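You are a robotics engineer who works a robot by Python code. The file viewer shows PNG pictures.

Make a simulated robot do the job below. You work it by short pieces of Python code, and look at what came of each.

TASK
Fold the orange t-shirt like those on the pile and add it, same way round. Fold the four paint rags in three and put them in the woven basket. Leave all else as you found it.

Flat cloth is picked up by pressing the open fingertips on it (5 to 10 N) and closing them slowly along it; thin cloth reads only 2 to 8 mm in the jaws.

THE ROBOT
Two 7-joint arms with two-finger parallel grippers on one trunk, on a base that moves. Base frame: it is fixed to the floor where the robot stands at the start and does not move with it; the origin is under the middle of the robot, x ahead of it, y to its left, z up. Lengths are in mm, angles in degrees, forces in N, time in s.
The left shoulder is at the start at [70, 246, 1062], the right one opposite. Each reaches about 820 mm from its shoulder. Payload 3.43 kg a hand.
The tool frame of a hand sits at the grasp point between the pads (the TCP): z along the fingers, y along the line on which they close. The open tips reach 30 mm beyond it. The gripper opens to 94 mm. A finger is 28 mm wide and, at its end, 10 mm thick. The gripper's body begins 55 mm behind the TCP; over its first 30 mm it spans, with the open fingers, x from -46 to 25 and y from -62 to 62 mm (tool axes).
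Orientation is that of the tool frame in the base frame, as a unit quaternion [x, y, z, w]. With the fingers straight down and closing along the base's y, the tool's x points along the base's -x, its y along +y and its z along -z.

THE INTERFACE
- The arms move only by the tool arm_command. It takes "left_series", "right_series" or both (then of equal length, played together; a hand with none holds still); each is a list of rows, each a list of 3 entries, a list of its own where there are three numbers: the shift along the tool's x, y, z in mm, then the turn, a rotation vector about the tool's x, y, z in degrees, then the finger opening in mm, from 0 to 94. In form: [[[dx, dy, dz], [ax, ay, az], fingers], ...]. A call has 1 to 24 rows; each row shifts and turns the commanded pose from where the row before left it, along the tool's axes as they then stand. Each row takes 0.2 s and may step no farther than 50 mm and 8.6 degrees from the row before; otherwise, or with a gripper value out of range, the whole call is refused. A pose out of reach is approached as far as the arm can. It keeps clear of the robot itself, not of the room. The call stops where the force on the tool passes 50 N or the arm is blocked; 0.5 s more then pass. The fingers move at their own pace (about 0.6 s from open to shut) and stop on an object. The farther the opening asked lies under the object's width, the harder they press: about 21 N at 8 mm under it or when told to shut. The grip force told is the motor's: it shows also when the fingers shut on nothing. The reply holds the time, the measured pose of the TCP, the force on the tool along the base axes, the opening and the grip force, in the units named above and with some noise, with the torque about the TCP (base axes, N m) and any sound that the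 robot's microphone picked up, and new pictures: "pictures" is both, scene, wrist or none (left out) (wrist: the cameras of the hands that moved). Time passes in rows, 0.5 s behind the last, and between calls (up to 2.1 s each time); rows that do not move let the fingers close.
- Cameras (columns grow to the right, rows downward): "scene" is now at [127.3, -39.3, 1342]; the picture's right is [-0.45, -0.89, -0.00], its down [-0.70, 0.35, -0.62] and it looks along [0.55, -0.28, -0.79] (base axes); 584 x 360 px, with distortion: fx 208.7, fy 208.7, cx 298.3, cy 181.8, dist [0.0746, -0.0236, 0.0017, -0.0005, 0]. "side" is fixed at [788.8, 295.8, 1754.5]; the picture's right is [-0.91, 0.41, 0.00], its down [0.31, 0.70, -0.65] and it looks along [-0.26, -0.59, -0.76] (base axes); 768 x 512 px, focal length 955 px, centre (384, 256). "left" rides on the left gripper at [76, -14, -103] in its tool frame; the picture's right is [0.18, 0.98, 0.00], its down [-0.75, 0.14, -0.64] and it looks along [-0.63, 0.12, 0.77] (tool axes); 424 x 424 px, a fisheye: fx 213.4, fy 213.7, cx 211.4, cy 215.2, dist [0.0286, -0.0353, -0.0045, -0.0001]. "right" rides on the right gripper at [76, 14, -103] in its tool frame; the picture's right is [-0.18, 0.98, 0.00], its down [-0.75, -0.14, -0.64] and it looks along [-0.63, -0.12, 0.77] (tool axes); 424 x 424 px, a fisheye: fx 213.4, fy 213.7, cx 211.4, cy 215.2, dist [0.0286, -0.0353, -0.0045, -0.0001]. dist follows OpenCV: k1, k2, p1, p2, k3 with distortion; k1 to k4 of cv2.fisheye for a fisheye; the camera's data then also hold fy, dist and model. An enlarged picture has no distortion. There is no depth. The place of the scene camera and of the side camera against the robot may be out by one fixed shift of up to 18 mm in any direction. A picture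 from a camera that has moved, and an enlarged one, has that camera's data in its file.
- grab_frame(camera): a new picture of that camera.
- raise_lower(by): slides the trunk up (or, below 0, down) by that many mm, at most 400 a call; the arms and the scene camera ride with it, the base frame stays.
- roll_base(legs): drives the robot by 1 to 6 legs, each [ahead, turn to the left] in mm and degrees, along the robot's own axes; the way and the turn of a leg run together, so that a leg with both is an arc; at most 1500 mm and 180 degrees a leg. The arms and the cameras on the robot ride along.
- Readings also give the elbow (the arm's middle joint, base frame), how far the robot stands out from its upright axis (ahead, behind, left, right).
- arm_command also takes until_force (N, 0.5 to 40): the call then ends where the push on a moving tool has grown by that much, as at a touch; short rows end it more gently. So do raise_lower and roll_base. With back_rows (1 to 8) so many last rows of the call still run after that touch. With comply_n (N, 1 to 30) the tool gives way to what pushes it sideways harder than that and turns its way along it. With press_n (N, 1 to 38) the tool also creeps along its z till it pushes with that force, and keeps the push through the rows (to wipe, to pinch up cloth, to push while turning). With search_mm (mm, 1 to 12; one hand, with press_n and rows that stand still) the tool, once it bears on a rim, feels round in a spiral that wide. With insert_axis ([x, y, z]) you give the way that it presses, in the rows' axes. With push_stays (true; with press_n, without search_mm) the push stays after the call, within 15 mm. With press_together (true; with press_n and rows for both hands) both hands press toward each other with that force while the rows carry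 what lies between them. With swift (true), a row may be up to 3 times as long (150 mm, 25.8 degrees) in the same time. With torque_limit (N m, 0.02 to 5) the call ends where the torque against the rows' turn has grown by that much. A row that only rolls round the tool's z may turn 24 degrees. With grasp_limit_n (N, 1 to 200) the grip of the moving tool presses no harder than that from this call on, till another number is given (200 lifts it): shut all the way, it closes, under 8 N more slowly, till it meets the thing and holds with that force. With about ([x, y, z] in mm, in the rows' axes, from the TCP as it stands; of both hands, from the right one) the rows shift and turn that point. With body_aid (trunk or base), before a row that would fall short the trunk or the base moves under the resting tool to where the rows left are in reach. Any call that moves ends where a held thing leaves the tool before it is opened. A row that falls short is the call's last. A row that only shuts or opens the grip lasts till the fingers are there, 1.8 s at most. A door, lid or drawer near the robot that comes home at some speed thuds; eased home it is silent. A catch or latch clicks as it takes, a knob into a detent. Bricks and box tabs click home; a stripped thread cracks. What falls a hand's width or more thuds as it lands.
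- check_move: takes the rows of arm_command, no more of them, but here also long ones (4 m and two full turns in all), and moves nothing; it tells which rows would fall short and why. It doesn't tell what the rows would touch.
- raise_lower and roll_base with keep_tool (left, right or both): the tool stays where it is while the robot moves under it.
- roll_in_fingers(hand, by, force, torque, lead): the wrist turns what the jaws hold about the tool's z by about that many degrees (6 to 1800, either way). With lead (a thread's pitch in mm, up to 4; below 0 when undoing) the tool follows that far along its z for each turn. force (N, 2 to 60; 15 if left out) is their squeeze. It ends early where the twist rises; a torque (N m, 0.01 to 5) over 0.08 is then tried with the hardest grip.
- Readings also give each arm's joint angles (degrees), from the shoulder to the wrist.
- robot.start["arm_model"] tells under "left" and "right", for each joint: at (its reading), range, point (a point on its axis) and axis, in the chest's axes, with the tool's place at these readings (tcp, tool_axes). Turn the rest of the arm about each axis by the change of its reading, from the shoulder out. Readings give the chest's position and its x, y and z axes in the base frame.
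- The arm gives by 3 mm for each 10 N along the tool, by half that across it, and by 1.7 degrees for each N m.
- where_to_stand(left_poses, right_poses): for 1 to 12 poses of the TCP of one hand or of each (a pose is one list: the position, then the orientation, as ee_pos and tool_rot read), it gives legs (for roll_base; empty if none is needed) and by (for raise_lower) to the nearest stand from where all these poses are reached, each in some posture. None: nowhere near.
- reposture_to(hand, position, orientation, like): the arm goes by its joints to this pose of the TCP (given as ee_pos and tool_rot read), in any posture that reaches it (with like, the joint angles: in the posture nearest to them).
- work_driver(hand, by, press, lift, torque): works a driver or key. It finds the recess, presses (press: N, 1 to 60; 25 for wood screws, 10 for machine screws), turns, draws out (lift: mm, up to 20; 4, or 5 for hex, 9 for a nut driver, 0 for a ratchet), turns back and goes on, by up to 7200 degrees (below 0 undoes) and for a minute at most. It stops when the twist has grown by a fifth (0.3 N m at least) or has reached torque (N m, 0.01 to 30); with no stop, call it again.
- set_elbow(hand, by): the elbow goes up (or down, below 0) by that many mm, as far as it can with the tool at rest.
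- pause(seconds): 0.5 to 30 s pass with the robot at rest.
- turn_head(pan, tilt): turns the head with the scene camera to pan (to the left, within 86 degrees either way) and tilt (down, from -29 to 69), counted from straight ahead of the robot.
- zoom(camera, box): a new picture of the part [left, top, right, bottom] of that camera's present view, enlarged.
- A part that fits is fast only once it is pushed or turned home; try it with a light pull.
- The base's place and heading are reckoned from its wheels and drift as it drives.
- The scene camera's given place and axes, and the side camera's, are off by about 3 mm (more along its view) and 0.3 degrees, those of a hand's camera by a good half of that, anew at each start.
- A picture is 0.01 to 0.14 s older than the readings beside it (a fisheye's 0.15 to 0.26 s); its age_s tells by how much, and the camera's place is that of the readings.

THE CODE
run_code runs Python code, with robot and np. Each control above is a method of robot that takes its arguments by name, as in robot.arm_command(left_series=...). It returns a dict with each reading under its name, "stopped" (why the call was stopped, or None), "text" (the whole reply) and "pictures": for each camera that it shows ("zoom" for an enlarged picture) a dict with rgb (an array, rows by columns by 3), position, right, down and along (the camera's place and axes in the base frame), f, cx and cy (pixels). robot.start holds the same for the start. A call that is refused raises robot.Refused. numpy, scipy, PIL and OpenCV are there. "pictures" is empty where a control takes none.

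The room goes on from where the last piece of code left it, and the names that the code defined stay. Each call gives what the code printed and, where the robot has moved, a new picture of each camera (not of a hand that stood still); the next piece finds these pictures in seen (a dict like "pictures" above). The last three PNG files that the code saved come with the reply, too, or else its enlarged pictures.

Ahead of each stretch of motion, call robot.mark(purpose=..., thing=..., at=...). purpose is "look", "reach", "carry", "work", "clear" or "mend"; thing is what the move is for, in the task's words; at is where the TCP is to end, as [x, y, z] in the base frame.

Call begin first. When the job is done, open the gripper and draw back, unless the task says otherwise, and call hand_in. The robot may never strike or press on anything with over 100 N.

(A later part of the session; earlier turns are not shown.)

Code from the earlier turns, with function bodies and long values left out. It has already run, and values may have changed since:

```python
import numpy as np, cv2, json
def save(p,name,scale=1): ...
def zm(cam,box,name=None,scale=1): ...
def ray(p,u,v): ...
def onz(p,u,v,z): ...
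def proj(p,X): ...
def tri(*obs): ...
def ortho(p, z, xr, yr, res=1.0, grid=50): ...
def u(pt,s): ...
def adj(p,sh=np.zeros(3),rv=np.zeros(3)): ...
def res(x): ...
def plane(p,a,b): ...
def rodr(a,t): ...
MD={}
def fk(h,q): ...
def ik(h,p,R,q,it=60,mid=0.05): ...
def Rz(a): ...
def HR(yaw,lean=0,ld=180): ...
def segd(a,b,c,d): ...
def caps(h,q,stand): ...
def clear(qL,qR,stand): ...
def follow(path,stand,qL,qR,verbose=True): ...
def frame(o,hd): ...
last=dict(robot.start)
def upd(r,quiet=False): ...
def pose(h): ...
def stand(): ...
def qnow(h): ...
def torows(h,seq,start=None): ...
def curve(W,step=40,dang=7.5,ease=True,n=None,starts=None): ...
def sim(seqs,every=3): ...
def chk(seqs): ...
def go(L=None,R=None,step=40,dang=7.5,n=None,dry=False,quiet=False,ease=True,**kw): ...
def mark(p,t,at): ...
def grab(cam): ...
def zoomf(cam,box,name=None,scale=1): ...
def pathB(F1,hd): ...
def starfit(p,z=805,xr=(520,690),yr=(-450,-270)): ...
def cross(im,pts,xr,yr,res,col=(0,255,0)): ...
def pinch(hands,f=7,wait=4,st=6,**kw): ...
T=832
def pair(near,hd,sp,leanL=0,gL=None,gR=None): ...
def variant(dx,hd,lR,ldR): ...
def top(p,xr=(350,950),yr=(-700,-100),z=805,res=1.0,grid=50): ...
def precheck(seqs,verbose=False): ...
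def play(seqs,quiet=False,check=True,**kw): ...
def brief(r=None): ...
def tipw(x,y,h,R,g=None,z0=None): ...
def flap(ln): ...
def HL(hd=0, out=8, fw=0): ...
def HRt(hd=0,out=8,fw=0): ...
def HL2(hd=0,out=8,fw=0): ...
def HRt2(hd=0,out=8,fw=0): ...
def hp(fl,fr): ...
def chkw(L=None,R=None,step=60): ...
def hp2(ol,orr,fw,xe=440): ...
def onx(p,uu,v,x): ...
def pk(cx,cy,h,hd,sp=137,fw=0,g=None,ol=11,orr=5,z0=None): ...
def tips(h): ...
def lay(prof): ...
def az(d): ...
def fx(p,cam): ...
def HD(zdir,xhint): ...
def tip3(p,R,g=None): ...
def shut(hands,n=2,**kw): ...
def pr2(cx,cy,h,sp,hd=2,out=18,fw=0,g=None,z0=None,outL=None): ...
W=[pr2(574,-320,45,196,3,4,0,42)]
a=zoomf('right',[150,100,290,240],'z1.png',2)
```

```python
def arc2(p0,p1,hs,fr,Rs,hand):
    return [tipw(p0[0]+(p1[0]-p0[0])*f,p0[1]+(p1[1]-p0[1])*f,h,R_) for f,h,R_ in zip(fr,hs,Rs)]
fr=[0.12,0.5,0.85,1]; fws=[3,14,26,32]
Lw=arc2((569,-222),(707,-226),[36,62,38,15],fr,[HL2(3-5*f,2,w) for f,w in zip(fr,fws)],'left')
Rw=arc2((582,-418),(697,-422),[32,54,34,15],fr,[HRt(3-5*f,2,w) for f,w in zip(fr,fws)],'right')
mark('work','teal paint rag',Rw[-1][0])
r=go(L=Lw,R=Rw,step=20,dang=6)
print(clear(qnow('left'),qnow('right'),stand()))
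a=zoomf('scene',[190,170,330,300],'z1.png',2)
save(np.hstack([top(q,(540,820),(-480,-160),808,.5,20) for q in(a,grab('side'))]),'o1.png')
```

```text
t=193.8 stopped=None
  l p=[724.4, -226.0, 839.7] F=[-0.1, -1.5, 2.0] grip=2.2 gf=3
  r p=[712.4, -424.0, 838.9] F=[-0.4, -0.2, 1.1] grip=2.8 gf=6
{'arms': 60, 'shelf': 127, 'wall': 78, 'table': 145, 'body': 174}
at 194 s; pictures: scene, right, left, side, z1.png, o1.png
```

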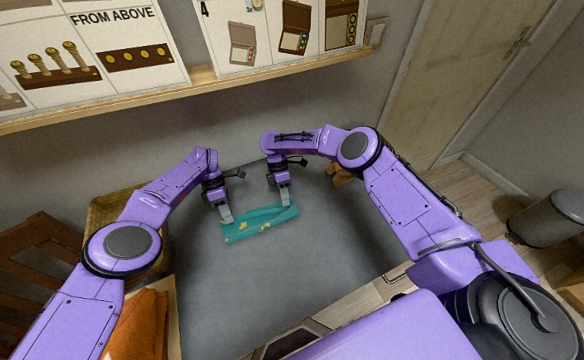

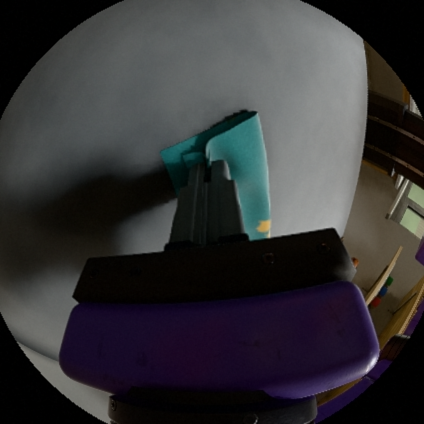

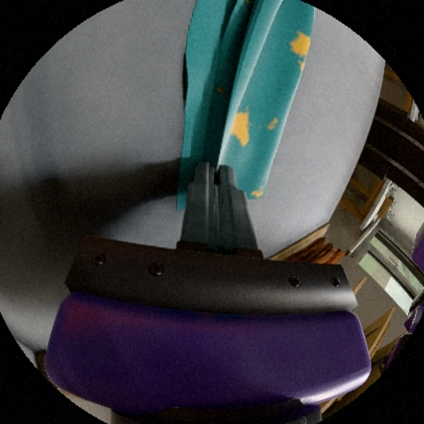

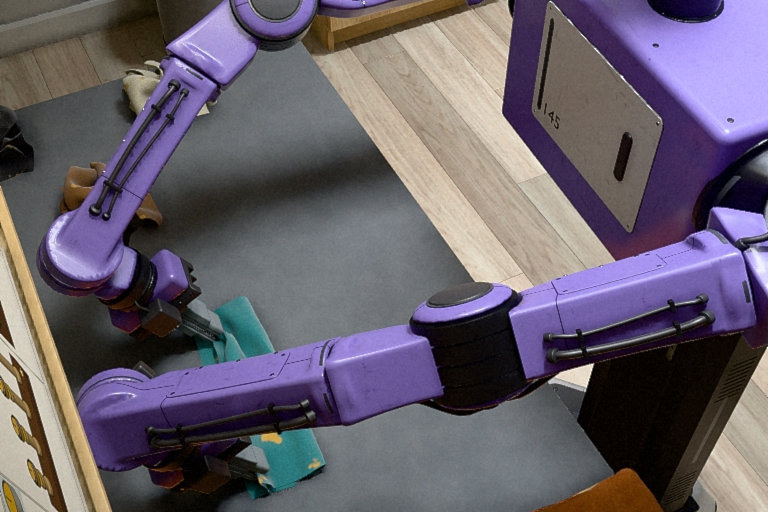

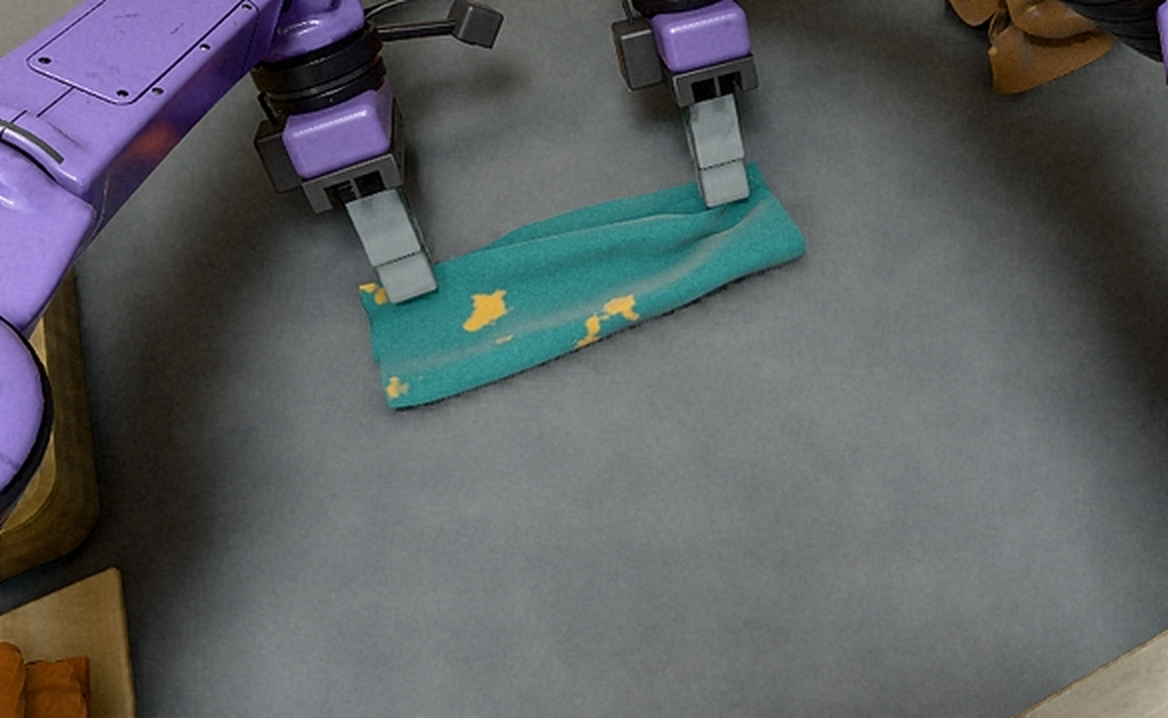

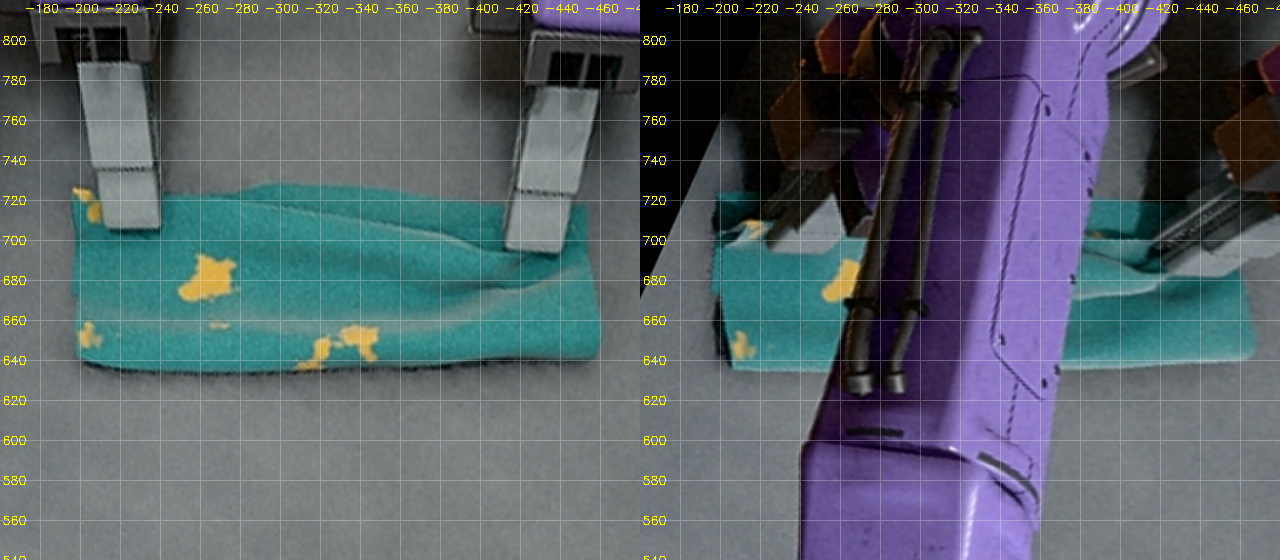

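```python
import inspect
brief()
ps=grab('side'); pc=grab('scene')
save(ps,'a.png',1.5); save(pc,'b.png',2)
```

```text
t=193.8 stopped=None
  l p=[724.4, -226.0, 839.7] F=[-0.1, -1.5, 2.0] grip=2.2 gf=3
  r p=[712.4, -424.0, 838.9] F=[-0.4, -0.2, 1.1] grip=2.8 gf=6
at 194 s; pictures: a.png, b.png
```

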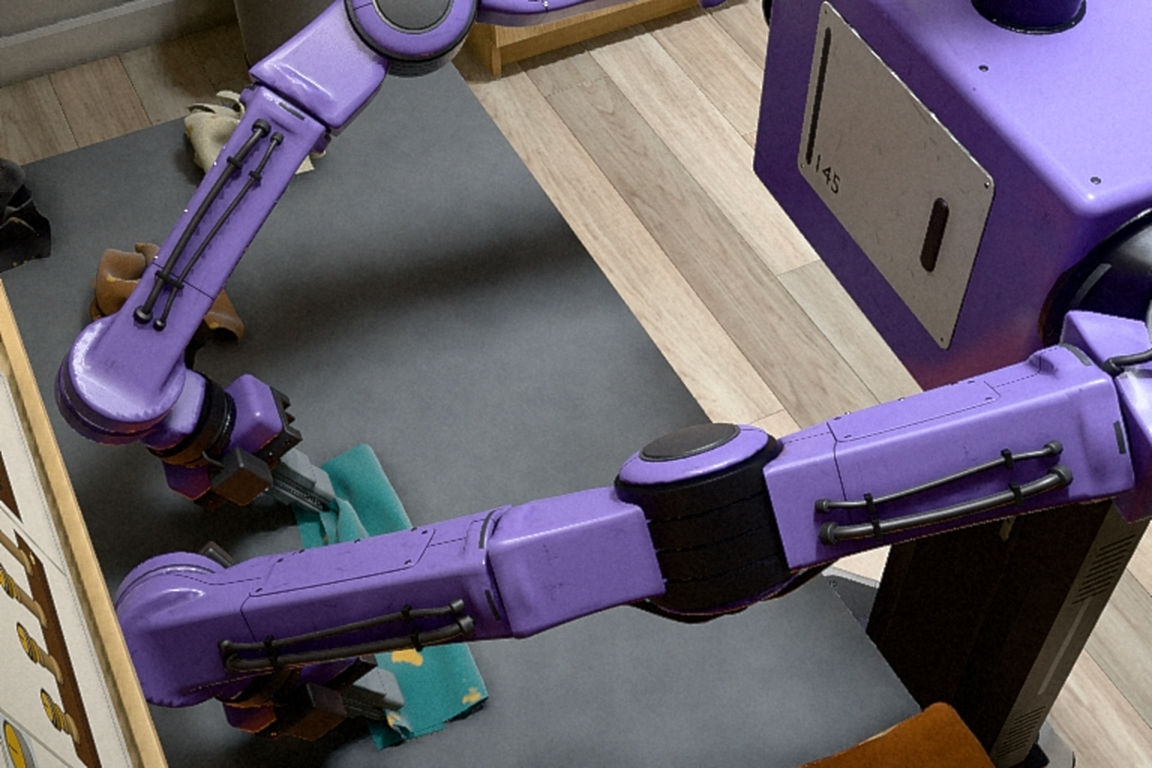

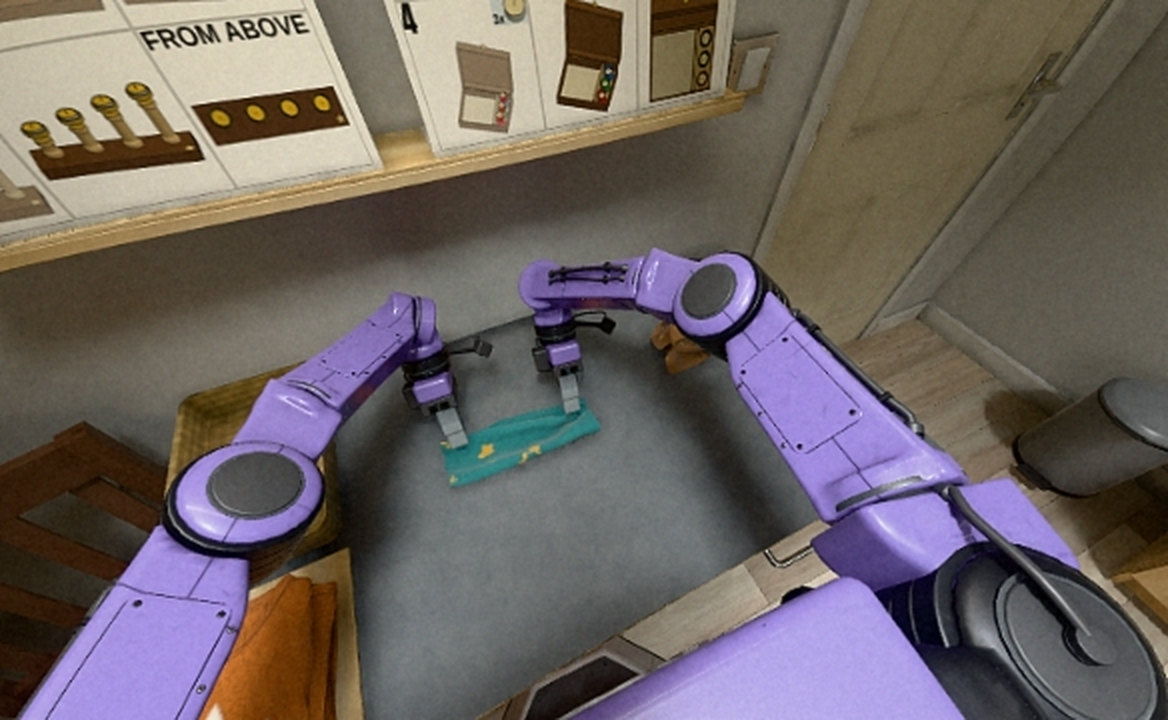

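```python
pz=zoomf('scene',[205,180,315,255],'a.png',1)
pl=grab('left'); pr=grab('right')
from PIL import Image
Image.fromarray(np.hstack([pl['rgb'],pr['rgb']])).resize((1696,848),Image.LANCZOS).save('b.png')
print(tips('left'),tips('right'))
```

```text
[ 708.51940543 -226.58800343  814.25474566] [ 696.54308029 -422.22880574  813.49486335]
at 194 s; pictures: a.png, b.png
```

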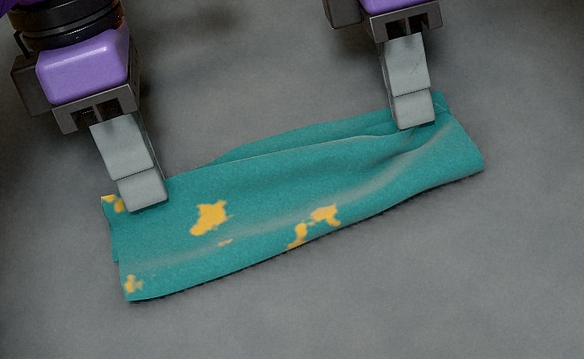

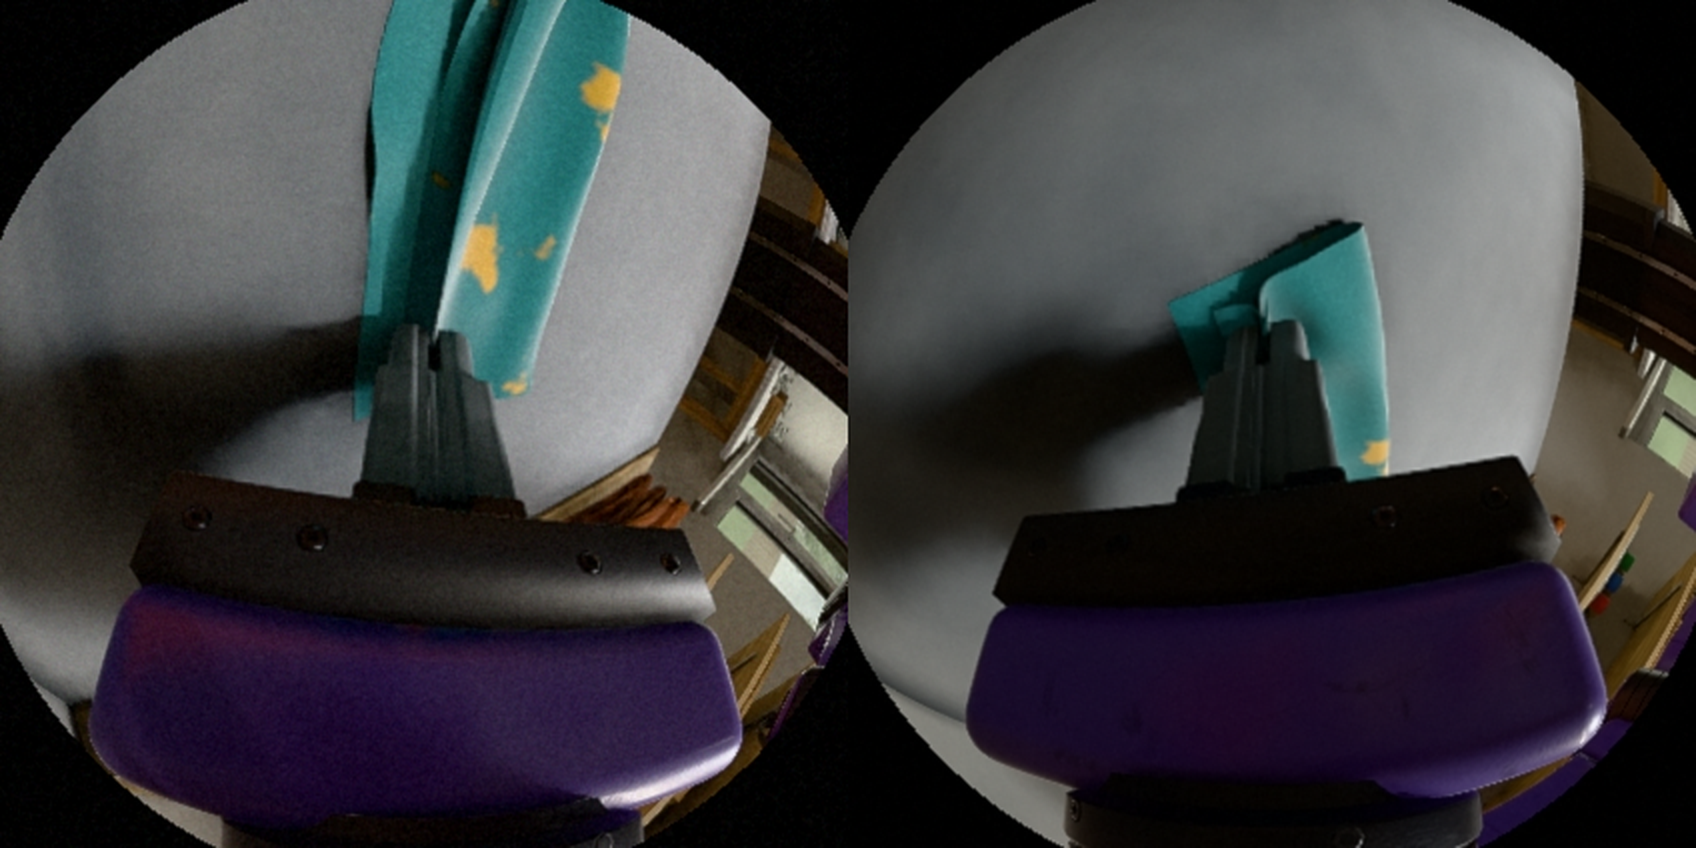

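```python
tl=tips('left'); tr=tips('right'); RL=pose('left')[1]; RR=pose('right')[1]
L=[tipw(tl[0]+4,tl[1],14,RL,14),tipw(tl[0]+22,tl[1],19,RL,20),tipw(tl[0]+32,tl[1],42,RL,26)]
R=[tipw(tr[0]+4,tr[1],14,RR,14),tipw(tr[0]+24,tr[1],19,RR,20),tipw(tr[0]+36,tr[1],42,RR,26)]
mark('clear','teal paint rag',L[-1][0])
go(L=L,R=R,step=9)
pz=zoomf('scene',[205,180,315,255],'a.png',1)
ps=zoomf('side',[170,270,400,512],'b.png',1)
Image.fromarray(top(pz,(580,780),(-500,-150),806,0.4,25)).save('c.png')
```

```text
Traceback (most recent call last):
  File "code80", line 5, in <module>
    go(L=L,R=R,step=9)
    ~~^^^^^^^^^^^^^^^^
  File "code13", line 81, in go
    return play(s,quiet,**kw)
  File "code27", line 8, in play
    if check: precheck(seqs)
              ~~~~~~~~^^^^^^
  File "code27", line 6, in precheck
    if not t.startswith('every row is in reach'): raise RuntimeError('NOT RUN: '+t)
                                                  ^^^^^^^^^^^^^^^^^^^^^^^^^^^^^^^^^
RuntimeError: NOT RUN: left hand would fall short: row 2, 3, 4, 6 (row 2: the arm is stretched; short by 6.0 mm and 0.0 degrees; no clear posture reaches the last pose from here; it does with the base 100.0 mm ahead and 0.0 to the left; it does with the tool turned by [-1.0, -30.0, 1.0] degrees about the base axes; with body_aid the robot looks for a place from which the rows are in reach)
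at 194 s; pictures: scene, side
```

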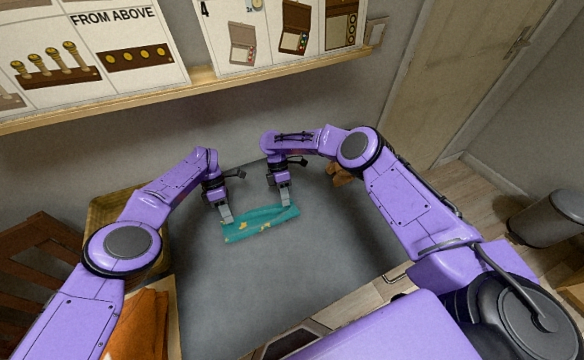

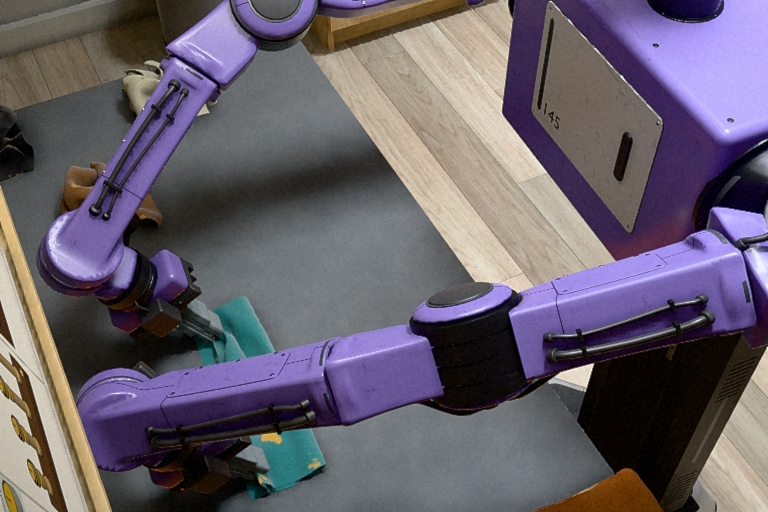

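```python
L=[tipw(tl[0]+4,tl[1],14,HL2(-2,2,30),14),tipw(tl[0]+22,tl[1],19,HL2(-2,2,24),20),tipw(tl[0]+32,tl[1],44,HL2(-2,2,16),26)]
R=[tipw(tr[0]+4,tr[1],14,HRt(-2,2,31),14),tipw(tr[0]+24,tr[1],19,HRt(-2,2,27),20),tipw(tr[0]+36,tr[1],44,HRt(-2,2,20),26)]
mark('clear','teal paint rag',L[-1][0])
go(L=L,R=R,step=9)
pz=zoomf('scene',[205,180,315,255],'a.png',1)
ps=zoomf('side',[170,270,400,512],'b.png',1)
Image.fromarray(top(pz,(580,780),(-500,-150),806,0.4,25)).save('c.png')
```

```text
t=196.0 stopped=None
  l p=[749.0, -225.8, 874.0] F=[-0.4, -1.0, -0.7] grip=24.2 gf=0
  r p=[743.4, -424.5, 873.7] F=[-0.9, -0.1, -0.5] grip=27.0 gf=0
at 196 s; pictures: scene, right, left, side, a.png, b.png, c.png
```

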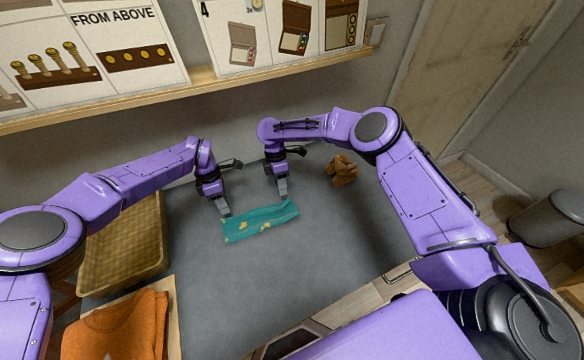

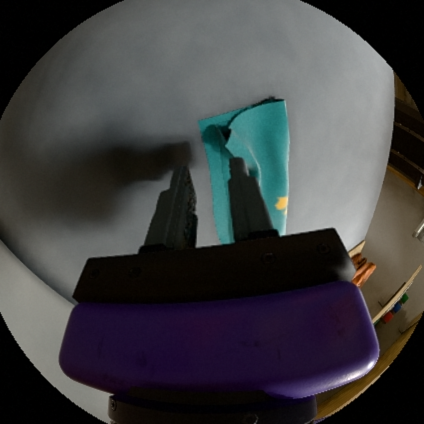

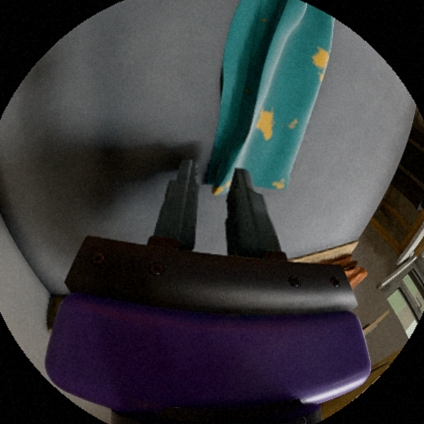

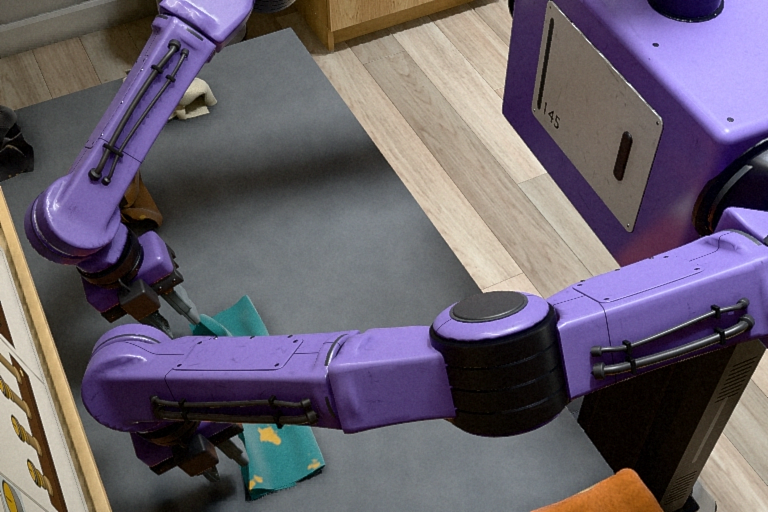

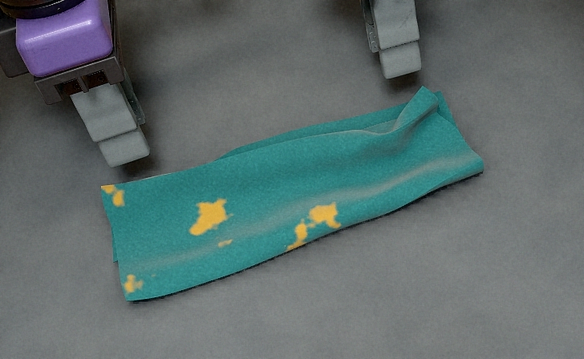

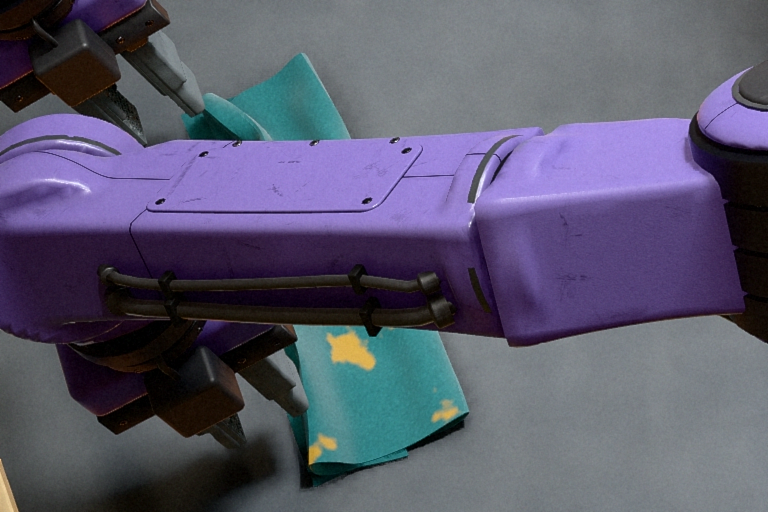

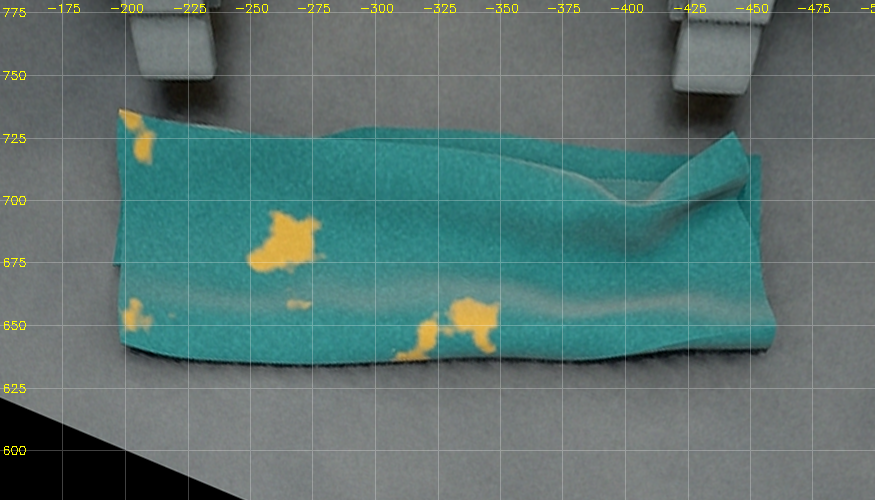

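```python
pz=zoomf('scene',[270,193,305,222],'a.png',1)
ps=zoomf('side',[180,285,270,345],'b.png',1)
pr=zoomf('right',[180,85,300,205],'c.png',1.6)
```

```text
at 196 s; pictures: a.png, b.png, c.png
```

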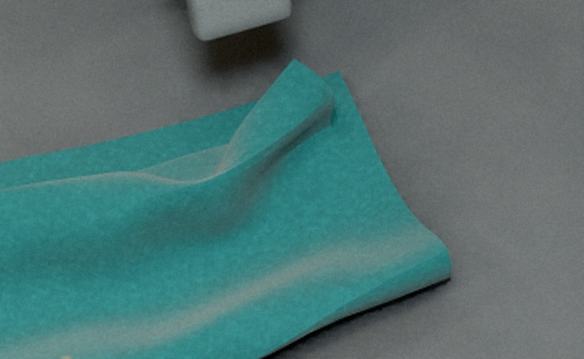

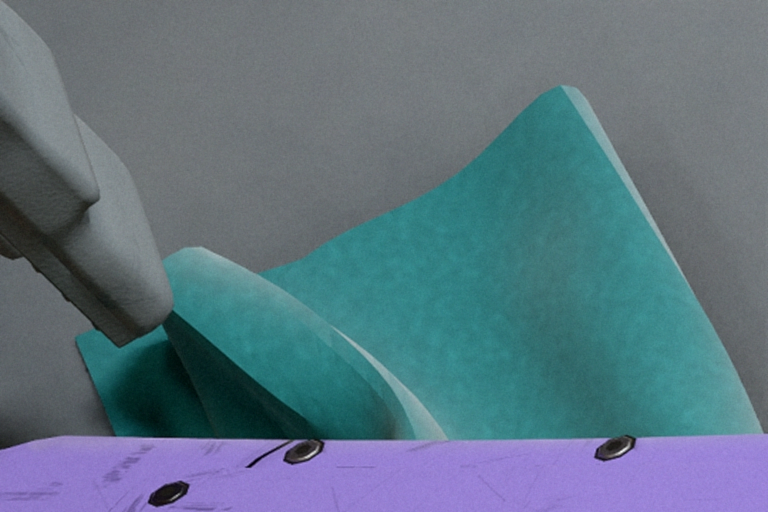

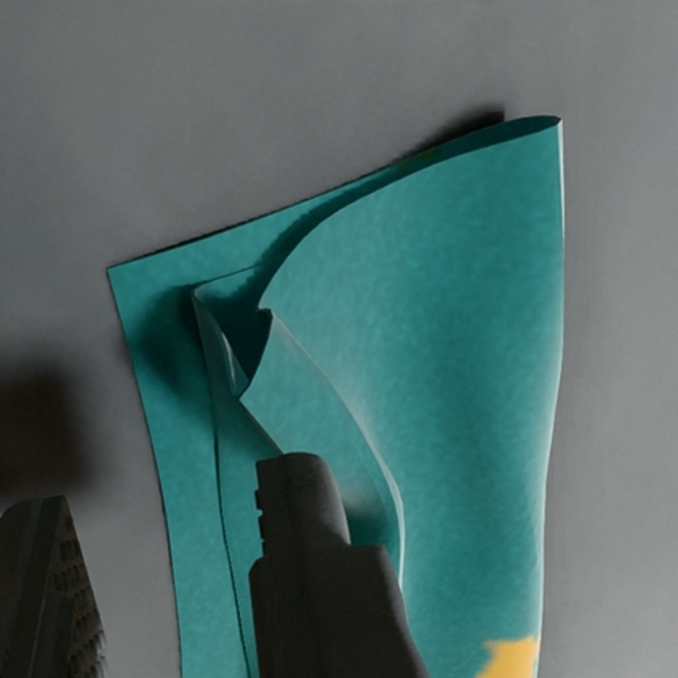

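```python
print(tri((pz,295,59),(pr,240/1.6,399/1.6),(ps,168,313)))
print(tri((pz,334,100),(pr,271/1.6,311/1.6),(ps,195,247)))
print(tri((pz,340,71),(pr,107/1.6,268/1.6),(ps,76,337)))
print(tri((pz,450,255),(pr,560/1.6,118/1.6),(ps,565,86)))
print(onz(pr,193/1.6,288/1.6,812))
```

```text
(array([ 710.1, -436.7,  828.3]), [3.0, 1.8, 3.8])
(array([ 700.2, -446.4,  822.2]), [1.4, 1.9, 1.8])
(array([ 720. , -455. ,  802.2]), [0.4, 2.0, 1.8])
(array([ 642. , -457.8,  816.2]), [0.5, 2.1, 1.8])
[ 710.940514   -449.93182993  812.        ]
at 196 s; pictures: none, as the robot has not moved
```

```python
import types
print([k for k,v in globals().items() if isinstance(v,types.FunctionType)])
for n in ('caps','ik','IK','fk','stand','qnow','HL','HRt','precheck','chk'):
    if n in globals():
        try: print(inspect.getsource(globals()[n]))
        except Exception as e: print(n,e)
print(stand(), qnow('left'), qnow('right'))
print(last['text'])
```

```text
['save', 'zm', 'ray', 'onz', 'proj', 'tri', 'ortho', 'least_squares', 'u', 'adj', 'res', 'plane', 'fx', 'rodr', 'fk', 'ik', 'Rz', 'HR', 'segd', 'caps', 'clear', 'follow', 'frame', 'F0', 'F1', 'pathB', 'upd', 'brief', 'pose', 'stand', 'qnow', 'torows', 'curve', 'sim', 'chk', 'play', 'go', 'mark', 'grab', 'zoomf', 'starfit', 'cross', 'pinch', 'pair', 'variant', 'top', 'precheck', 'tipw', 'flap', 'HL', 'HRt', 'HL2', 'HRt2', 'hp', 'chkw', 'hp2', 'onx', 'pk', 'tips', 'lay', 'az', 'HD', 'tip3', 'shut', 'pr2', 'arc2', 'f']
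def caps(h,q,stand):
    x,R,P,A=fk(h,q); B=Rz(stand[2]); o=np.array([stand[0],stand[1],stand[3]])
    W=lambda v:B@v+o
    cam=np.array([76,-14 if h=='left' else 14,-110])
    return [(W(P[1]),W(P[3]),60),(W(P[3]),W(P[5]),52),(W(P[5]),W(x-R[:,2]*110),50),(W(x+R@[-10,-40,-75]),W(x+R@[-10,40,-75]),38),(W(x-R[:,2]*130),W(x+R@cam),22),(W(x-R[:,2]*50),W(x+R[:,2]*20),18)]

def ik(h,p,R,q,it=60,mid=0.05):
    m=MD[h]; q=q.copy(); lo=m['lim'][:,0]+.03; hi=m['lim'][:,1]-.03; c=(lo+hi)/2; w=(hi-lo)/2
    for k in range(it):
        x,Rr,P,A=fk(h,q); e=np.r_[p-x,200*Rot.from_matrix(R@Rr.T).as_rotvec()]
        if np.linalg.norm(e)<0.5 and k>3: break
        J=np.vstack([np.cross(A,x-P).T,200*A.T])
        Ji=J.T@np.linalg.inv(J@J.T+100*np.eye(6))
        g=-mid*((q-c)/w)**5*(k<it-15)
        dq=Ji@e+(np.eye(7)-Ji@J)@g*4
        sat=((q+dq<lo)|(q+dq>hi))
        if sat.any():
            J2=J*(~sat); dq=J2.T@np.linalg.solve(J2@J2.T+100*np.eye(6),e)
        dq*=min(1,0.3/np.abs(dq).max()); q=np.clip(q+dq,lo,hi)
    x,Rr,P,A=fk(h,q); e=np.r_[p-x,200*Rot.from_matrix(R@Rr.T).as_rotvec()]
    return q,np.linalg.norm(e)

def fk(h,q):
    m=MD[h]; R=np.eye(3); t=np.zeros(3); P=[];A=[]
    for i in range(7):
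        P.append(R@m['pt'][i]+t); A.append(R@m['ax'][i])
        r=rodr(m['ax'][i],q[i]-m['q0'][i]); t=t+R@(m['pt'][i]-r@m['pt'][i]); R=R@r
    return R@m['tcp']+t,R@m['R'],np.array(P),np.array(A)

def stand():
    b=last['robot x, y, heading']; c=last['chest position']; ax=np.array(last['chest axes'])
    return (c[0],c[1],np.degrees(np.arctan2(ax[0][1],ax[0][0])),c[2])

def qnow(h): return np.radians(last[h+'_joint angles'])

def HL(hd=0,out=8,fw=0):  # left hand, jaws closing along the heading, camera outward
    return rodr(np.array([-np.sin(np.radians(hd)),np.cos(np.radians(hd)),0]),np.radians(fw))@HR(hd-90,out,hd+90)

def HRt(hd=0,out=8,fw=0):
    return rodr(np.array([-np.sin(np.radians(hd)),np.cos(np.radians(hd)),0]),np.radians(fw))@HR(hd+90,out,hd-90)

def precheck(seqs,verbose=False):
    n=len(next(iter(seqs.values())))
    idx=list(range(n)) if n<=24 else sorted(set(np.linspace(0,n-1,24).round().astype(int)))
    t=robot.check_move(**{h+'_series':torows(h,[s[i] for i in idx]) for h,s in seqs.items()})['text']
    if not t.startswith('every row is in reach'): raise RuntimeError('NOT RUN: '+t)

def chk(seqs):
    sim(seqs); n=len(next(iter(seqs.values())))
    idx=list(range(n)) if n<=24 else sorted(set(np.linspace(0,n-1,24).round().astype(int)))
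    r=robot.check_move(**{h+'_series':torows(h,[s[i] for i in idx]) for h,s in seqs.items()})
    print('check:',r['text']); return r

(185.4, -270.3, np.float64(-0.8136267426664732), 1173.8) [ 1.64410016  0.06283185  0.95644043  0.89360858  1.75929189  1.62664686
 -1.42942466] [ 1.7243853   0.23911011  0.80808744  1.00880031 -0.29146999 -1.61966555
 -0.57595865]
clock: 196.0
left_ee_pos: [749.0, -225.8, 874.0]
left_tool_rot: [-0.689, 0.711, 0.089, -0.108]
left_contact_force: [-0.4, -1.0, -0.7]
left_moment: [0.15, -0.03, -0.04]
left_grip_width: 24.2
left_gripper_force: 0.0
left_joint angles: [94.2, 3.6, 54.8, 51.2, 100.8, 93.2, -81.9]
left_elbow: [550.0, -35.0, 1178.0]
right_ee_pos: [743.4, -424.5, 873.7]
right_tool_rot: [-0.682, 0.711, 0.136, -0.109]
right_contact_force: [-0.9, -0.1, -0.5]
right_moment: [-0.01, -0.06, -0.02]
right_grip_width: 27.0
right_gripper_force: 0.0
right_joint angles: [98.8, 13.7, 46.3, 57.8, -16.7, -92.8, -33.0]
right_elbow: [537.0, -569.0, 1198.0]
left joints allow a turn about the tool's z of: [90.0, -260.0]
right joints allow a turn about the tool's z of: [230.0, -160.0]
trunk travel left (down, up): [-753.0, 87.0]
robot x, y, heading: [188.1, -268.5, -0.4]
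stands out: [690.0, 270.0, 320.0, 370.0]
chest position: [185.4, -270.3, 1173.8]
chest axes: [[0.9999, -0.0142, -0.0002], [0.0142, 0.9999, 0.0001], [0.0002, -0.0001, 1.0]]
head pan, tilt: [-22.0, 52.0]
at 196 s; pictures: none, as the robot has not moved
```

```python
pb=zoomf('scene',[55,175,195,310],'a.png',1.6)
Image.fromarray(np.hstack([top(pb,(580,1000),(-90,220),808,0.6,25),top(pb,(580,1000),(-90,220),852,0.6,25)])).save('b.png')
def ikw(h,w,st,q0):
    B=Rz(st[2]); o=np.array([st[0],st[1],st[3]])
    return ik(h,B.T@(w[0]-o),B.T@w[1],q0,it=120)
def best(h,w,st,n=14,seed=0):
    rg=np.random.default_rng(seed); out=[]
    for k in range(n):
        q0=qnow(h)+(rg.normal(0,.5,7) if k else 0)
        q,e=ikw(h,w,st,q0)
        if e<2: out.append(q)
    return out
st=stand()
for ys in (90,40,-5):
  for lL,lR in ((10,25),(20,35),(20,20)):
    RLx=rodr(np.array([0,1.,0]),np.radians(-10))@HR(0,lL,-90); RRx=rodr(np.array([0,1.,0]),np.radians(-10))@HR(0,lR,-90)
    wl=tipw(880,ys,20,RLx); wr=tipw(680,ys,20,RRx)
    A=best('left',wl,st,6); B=best('right',wr,st,6)
    cs=[clear(a_,b_,st) for a_ in A for b_ in B]
    print(ys,lL,lR,len(A),len(B),max(cs,key=lambda c:min(c.values())) if cs else None)
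```

```text
90 10 25 1 0 None
90 20 35 1 0 None
90 20 20 1 0 None
40 10 25 1 0 None
40 20 35 6 0 None
40 20 20 6 0 None
-5 10 25 1 6 {'arms': 30, 'shelf': 83, 'wall': 37, 'table': 163, 'body': 122}
-5 20 35 6 6 {'arms': 35, 'shelf': 90, 'wall': 36, 'table': 144, 'body': 135}
-5 20 20 6 0 None
at 196 s; pictures: a.png, b.png
```

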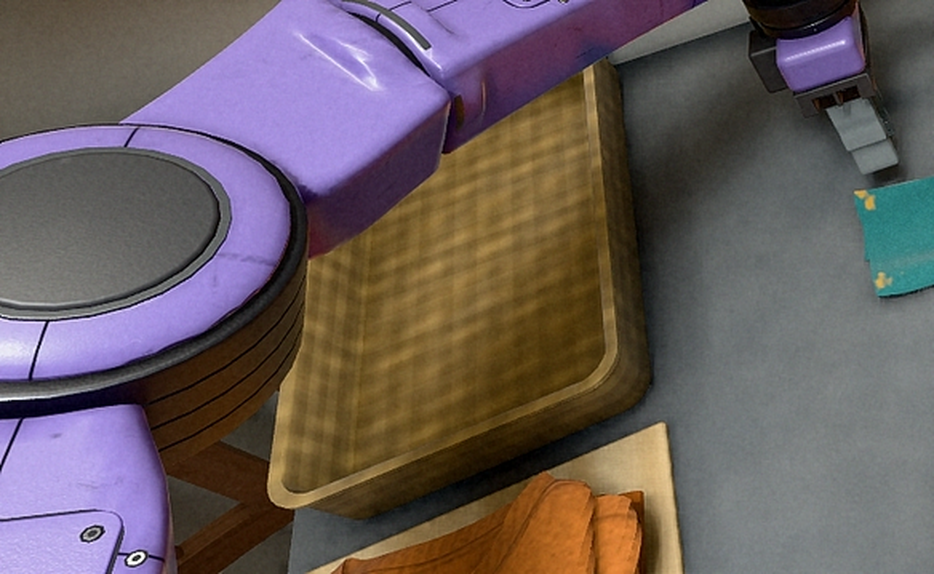

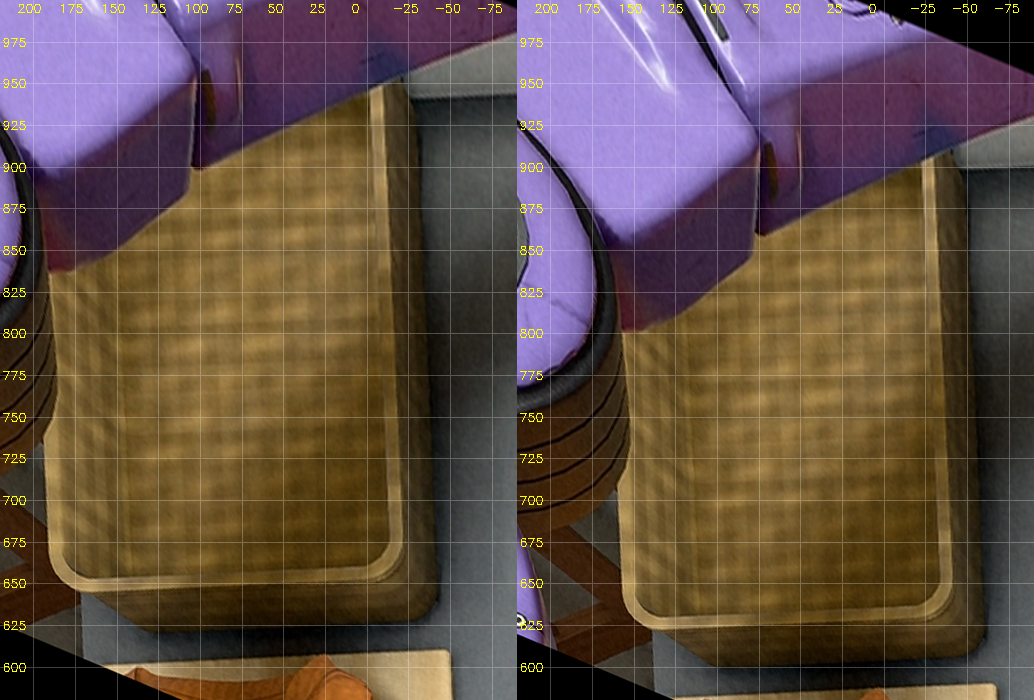

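```python
x,Rr,P,A=fk('right',qnow('right'))
print('wrist-tcp',np.linalg.norm(P[5]-x), P.round(), np.degrees(MD['right']['lim']).round())
def Ry(d): return rodr(np.array([0,1.,0]),np.radians(d))
def Rx(d): return rodr(np.array([1.,0,0]),np.radians(d))
def HB(side,back,yaw=0):  # jaws closing along y; wrist leaned 'side' toward -y and 'back' toward the robot
    return Rx(side)@Ry(-back)@HR(yaw)
print(HB(30,10).round(2))
for dz in (0,-100):
  st2=(st[0],st[1],st[2],st[3]+dz)
  for side,back,h in ((35,10,20),(35,20,20),(35,30,20),(25,20,20),(50,20,80)):
    ym=None
    for ys in range(-20,200,10):
        if best('right',tipw(680,ys,h,HB(side,back)),st2,2): ym=ys
        else: break
    print(dz,side,back,h,ym)
```

```text
wrist-tcp 190.0009182718098 [[  70. -177.    0.]
 [  70. -246.    0.]
 [ 153. -267.   13.]
 [ 356. -294.   24.]
 [ 455. -261.  -13.]
 [ 625. -154. -122.]
 [ 606. -152. -173.]] [[ -66.  170.]
 [ -23.  147.]
 [-147.  147.]
 [   2.  144.]
 [-164.  164.]
 [-164.  164.]
 [-172.  172.]]
[[-0.98  0.    0.17]
 [ 0.09  0.87  0.49]
 [-0.15  0.5  -0.85]]
0 35 10 20 20
0 35 20 20 30
0 35 30 20 30
0 25 20 20 0
0 50 20 80 80
-100 35 10 20 40
-100 35 20 20 50
-100 35 30 20 50
-100 25 20 20 20
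-100 50 20 80 90
at 196 s; pictures: none, as the robot has not moved
```

```python
save(robot.start['pictures']['scene'],'a.png',2)
pq=zoomf('scene',[190,250,450,360],'b.png',2)
save(robot.start['pictures']['side'],'c.png',1.3)
print(robot.start['text'][:1500])
```

```text
clock: 0.0
left_ee_pos: [442.8, -80.0, 994.8]
left_tool_rot: [0.0, 1.0, 0.0, 0.001]
left_contact_force: [0.0, 0.0, 0.0]
left_moment: [0.0, 0.0, 0.0]
left_grip_width: 93.9
left_gripper_force: 0.0
left_joint angles: [123.6, 2.4, 73.1, 82.2, 95.7, 98.1, -137.9]
left_elbow: [317.0, 230.0, 1216.0]
right_ee_pos: [295.6, -396.0, 967.0]
right_tool_rot: [0.002, 1.0, 0.002, -0.001]
right_contact_force: [0.0, 0.0, 0.0]
right_moment: [0.0, 0.0, 0.0]
right_grip_width: 93.9
right_gripper_force: 0.0
right_joint angles: [124.1, 108.6, 80.2, 136.9, -19.0, -148.9, 92.5]
right_elbow: [19.0, -530.0, 1021.0]
trunk travel left (down, up): [-642.0, 198.0]
robot x, y, heading: [-1.3, -0.1, 0.3]
stands out: [500.0, 270.0, 310.0, 600.0]
chest position: [0.1, -0.2, 1061.8]
chest axes: [[1.0, 0.0, -0.0001], [0.0, 1.0, 0.0002], [0.0001, -0.0002, 1.0]]
head pan, tilt: [-26.8, 51.8]
at 196 s; pictures: a.png, b.png, c.png
```

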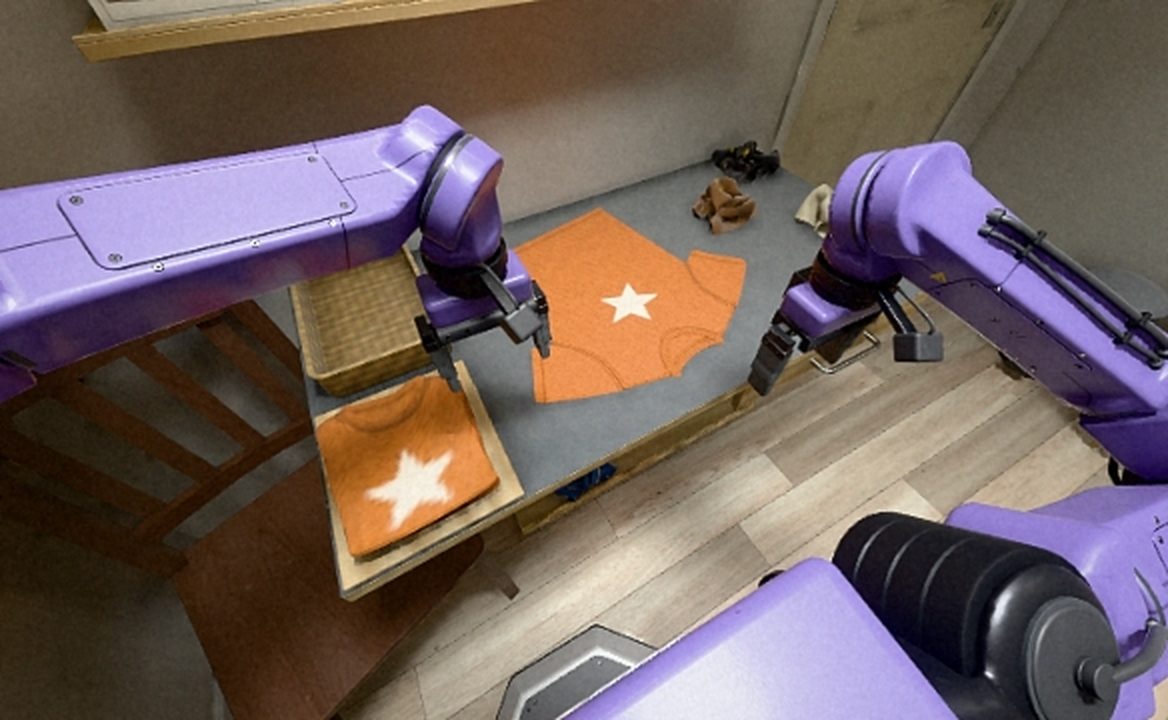

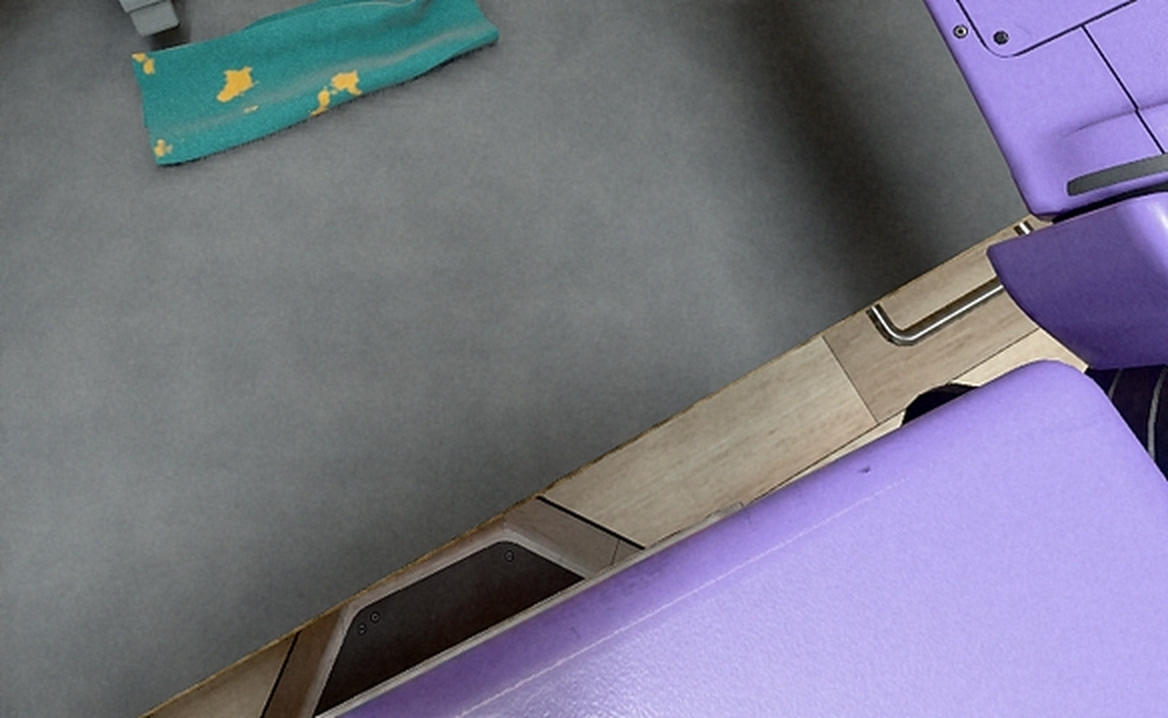

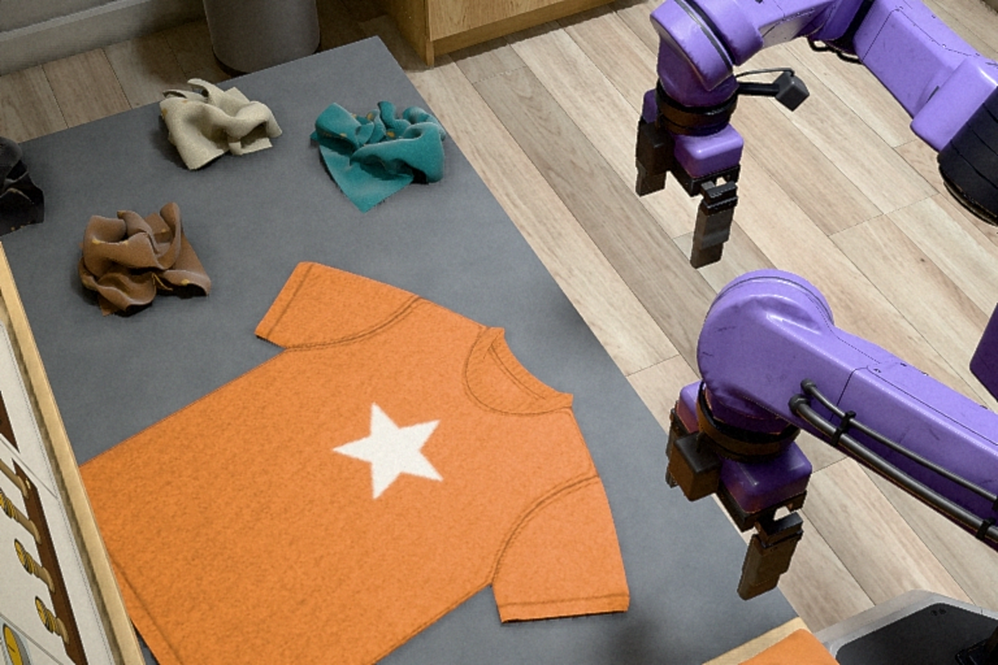

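```python
p0=robot.start['pictures']['scene']
print('chair leg',onz(p0,257,298,0).round(),'other',onz(p0,165,358,0).round(), 'seat corner',onz(p0,242,270,450).round(),onz(p0,160,358,450).round())
print('base nose',onz(p0,298,313,150).round(),onz(p0,257,338,150).round(),onz(p0,328,325,150).round(),'wheel',onz(p0,385,287,150).round())
print('shelf',onz(p0,262,268,100).round(),onz(p0,375,203,100).round())
Image.fromarray(np.hstack([top(p0,(-100,900),(-800,500),0,2,100),top(p0,(-100,900),(-800,500),450,2,100)])).save('a.png')
```

```text
chair leg [437.  63.   0.] other [405. 531.   0.] seat corner [454.  50. 450.] [319. 354. 450.]
base nose [ 254. -102.  150.] [256. 103. 150.] [ 152. -206.  150.] wheel [ 156. -550.  150.]
shelf [540. -18. 100.] [ 593. -872.  100.]
at 196 s; pictures: a.png
```

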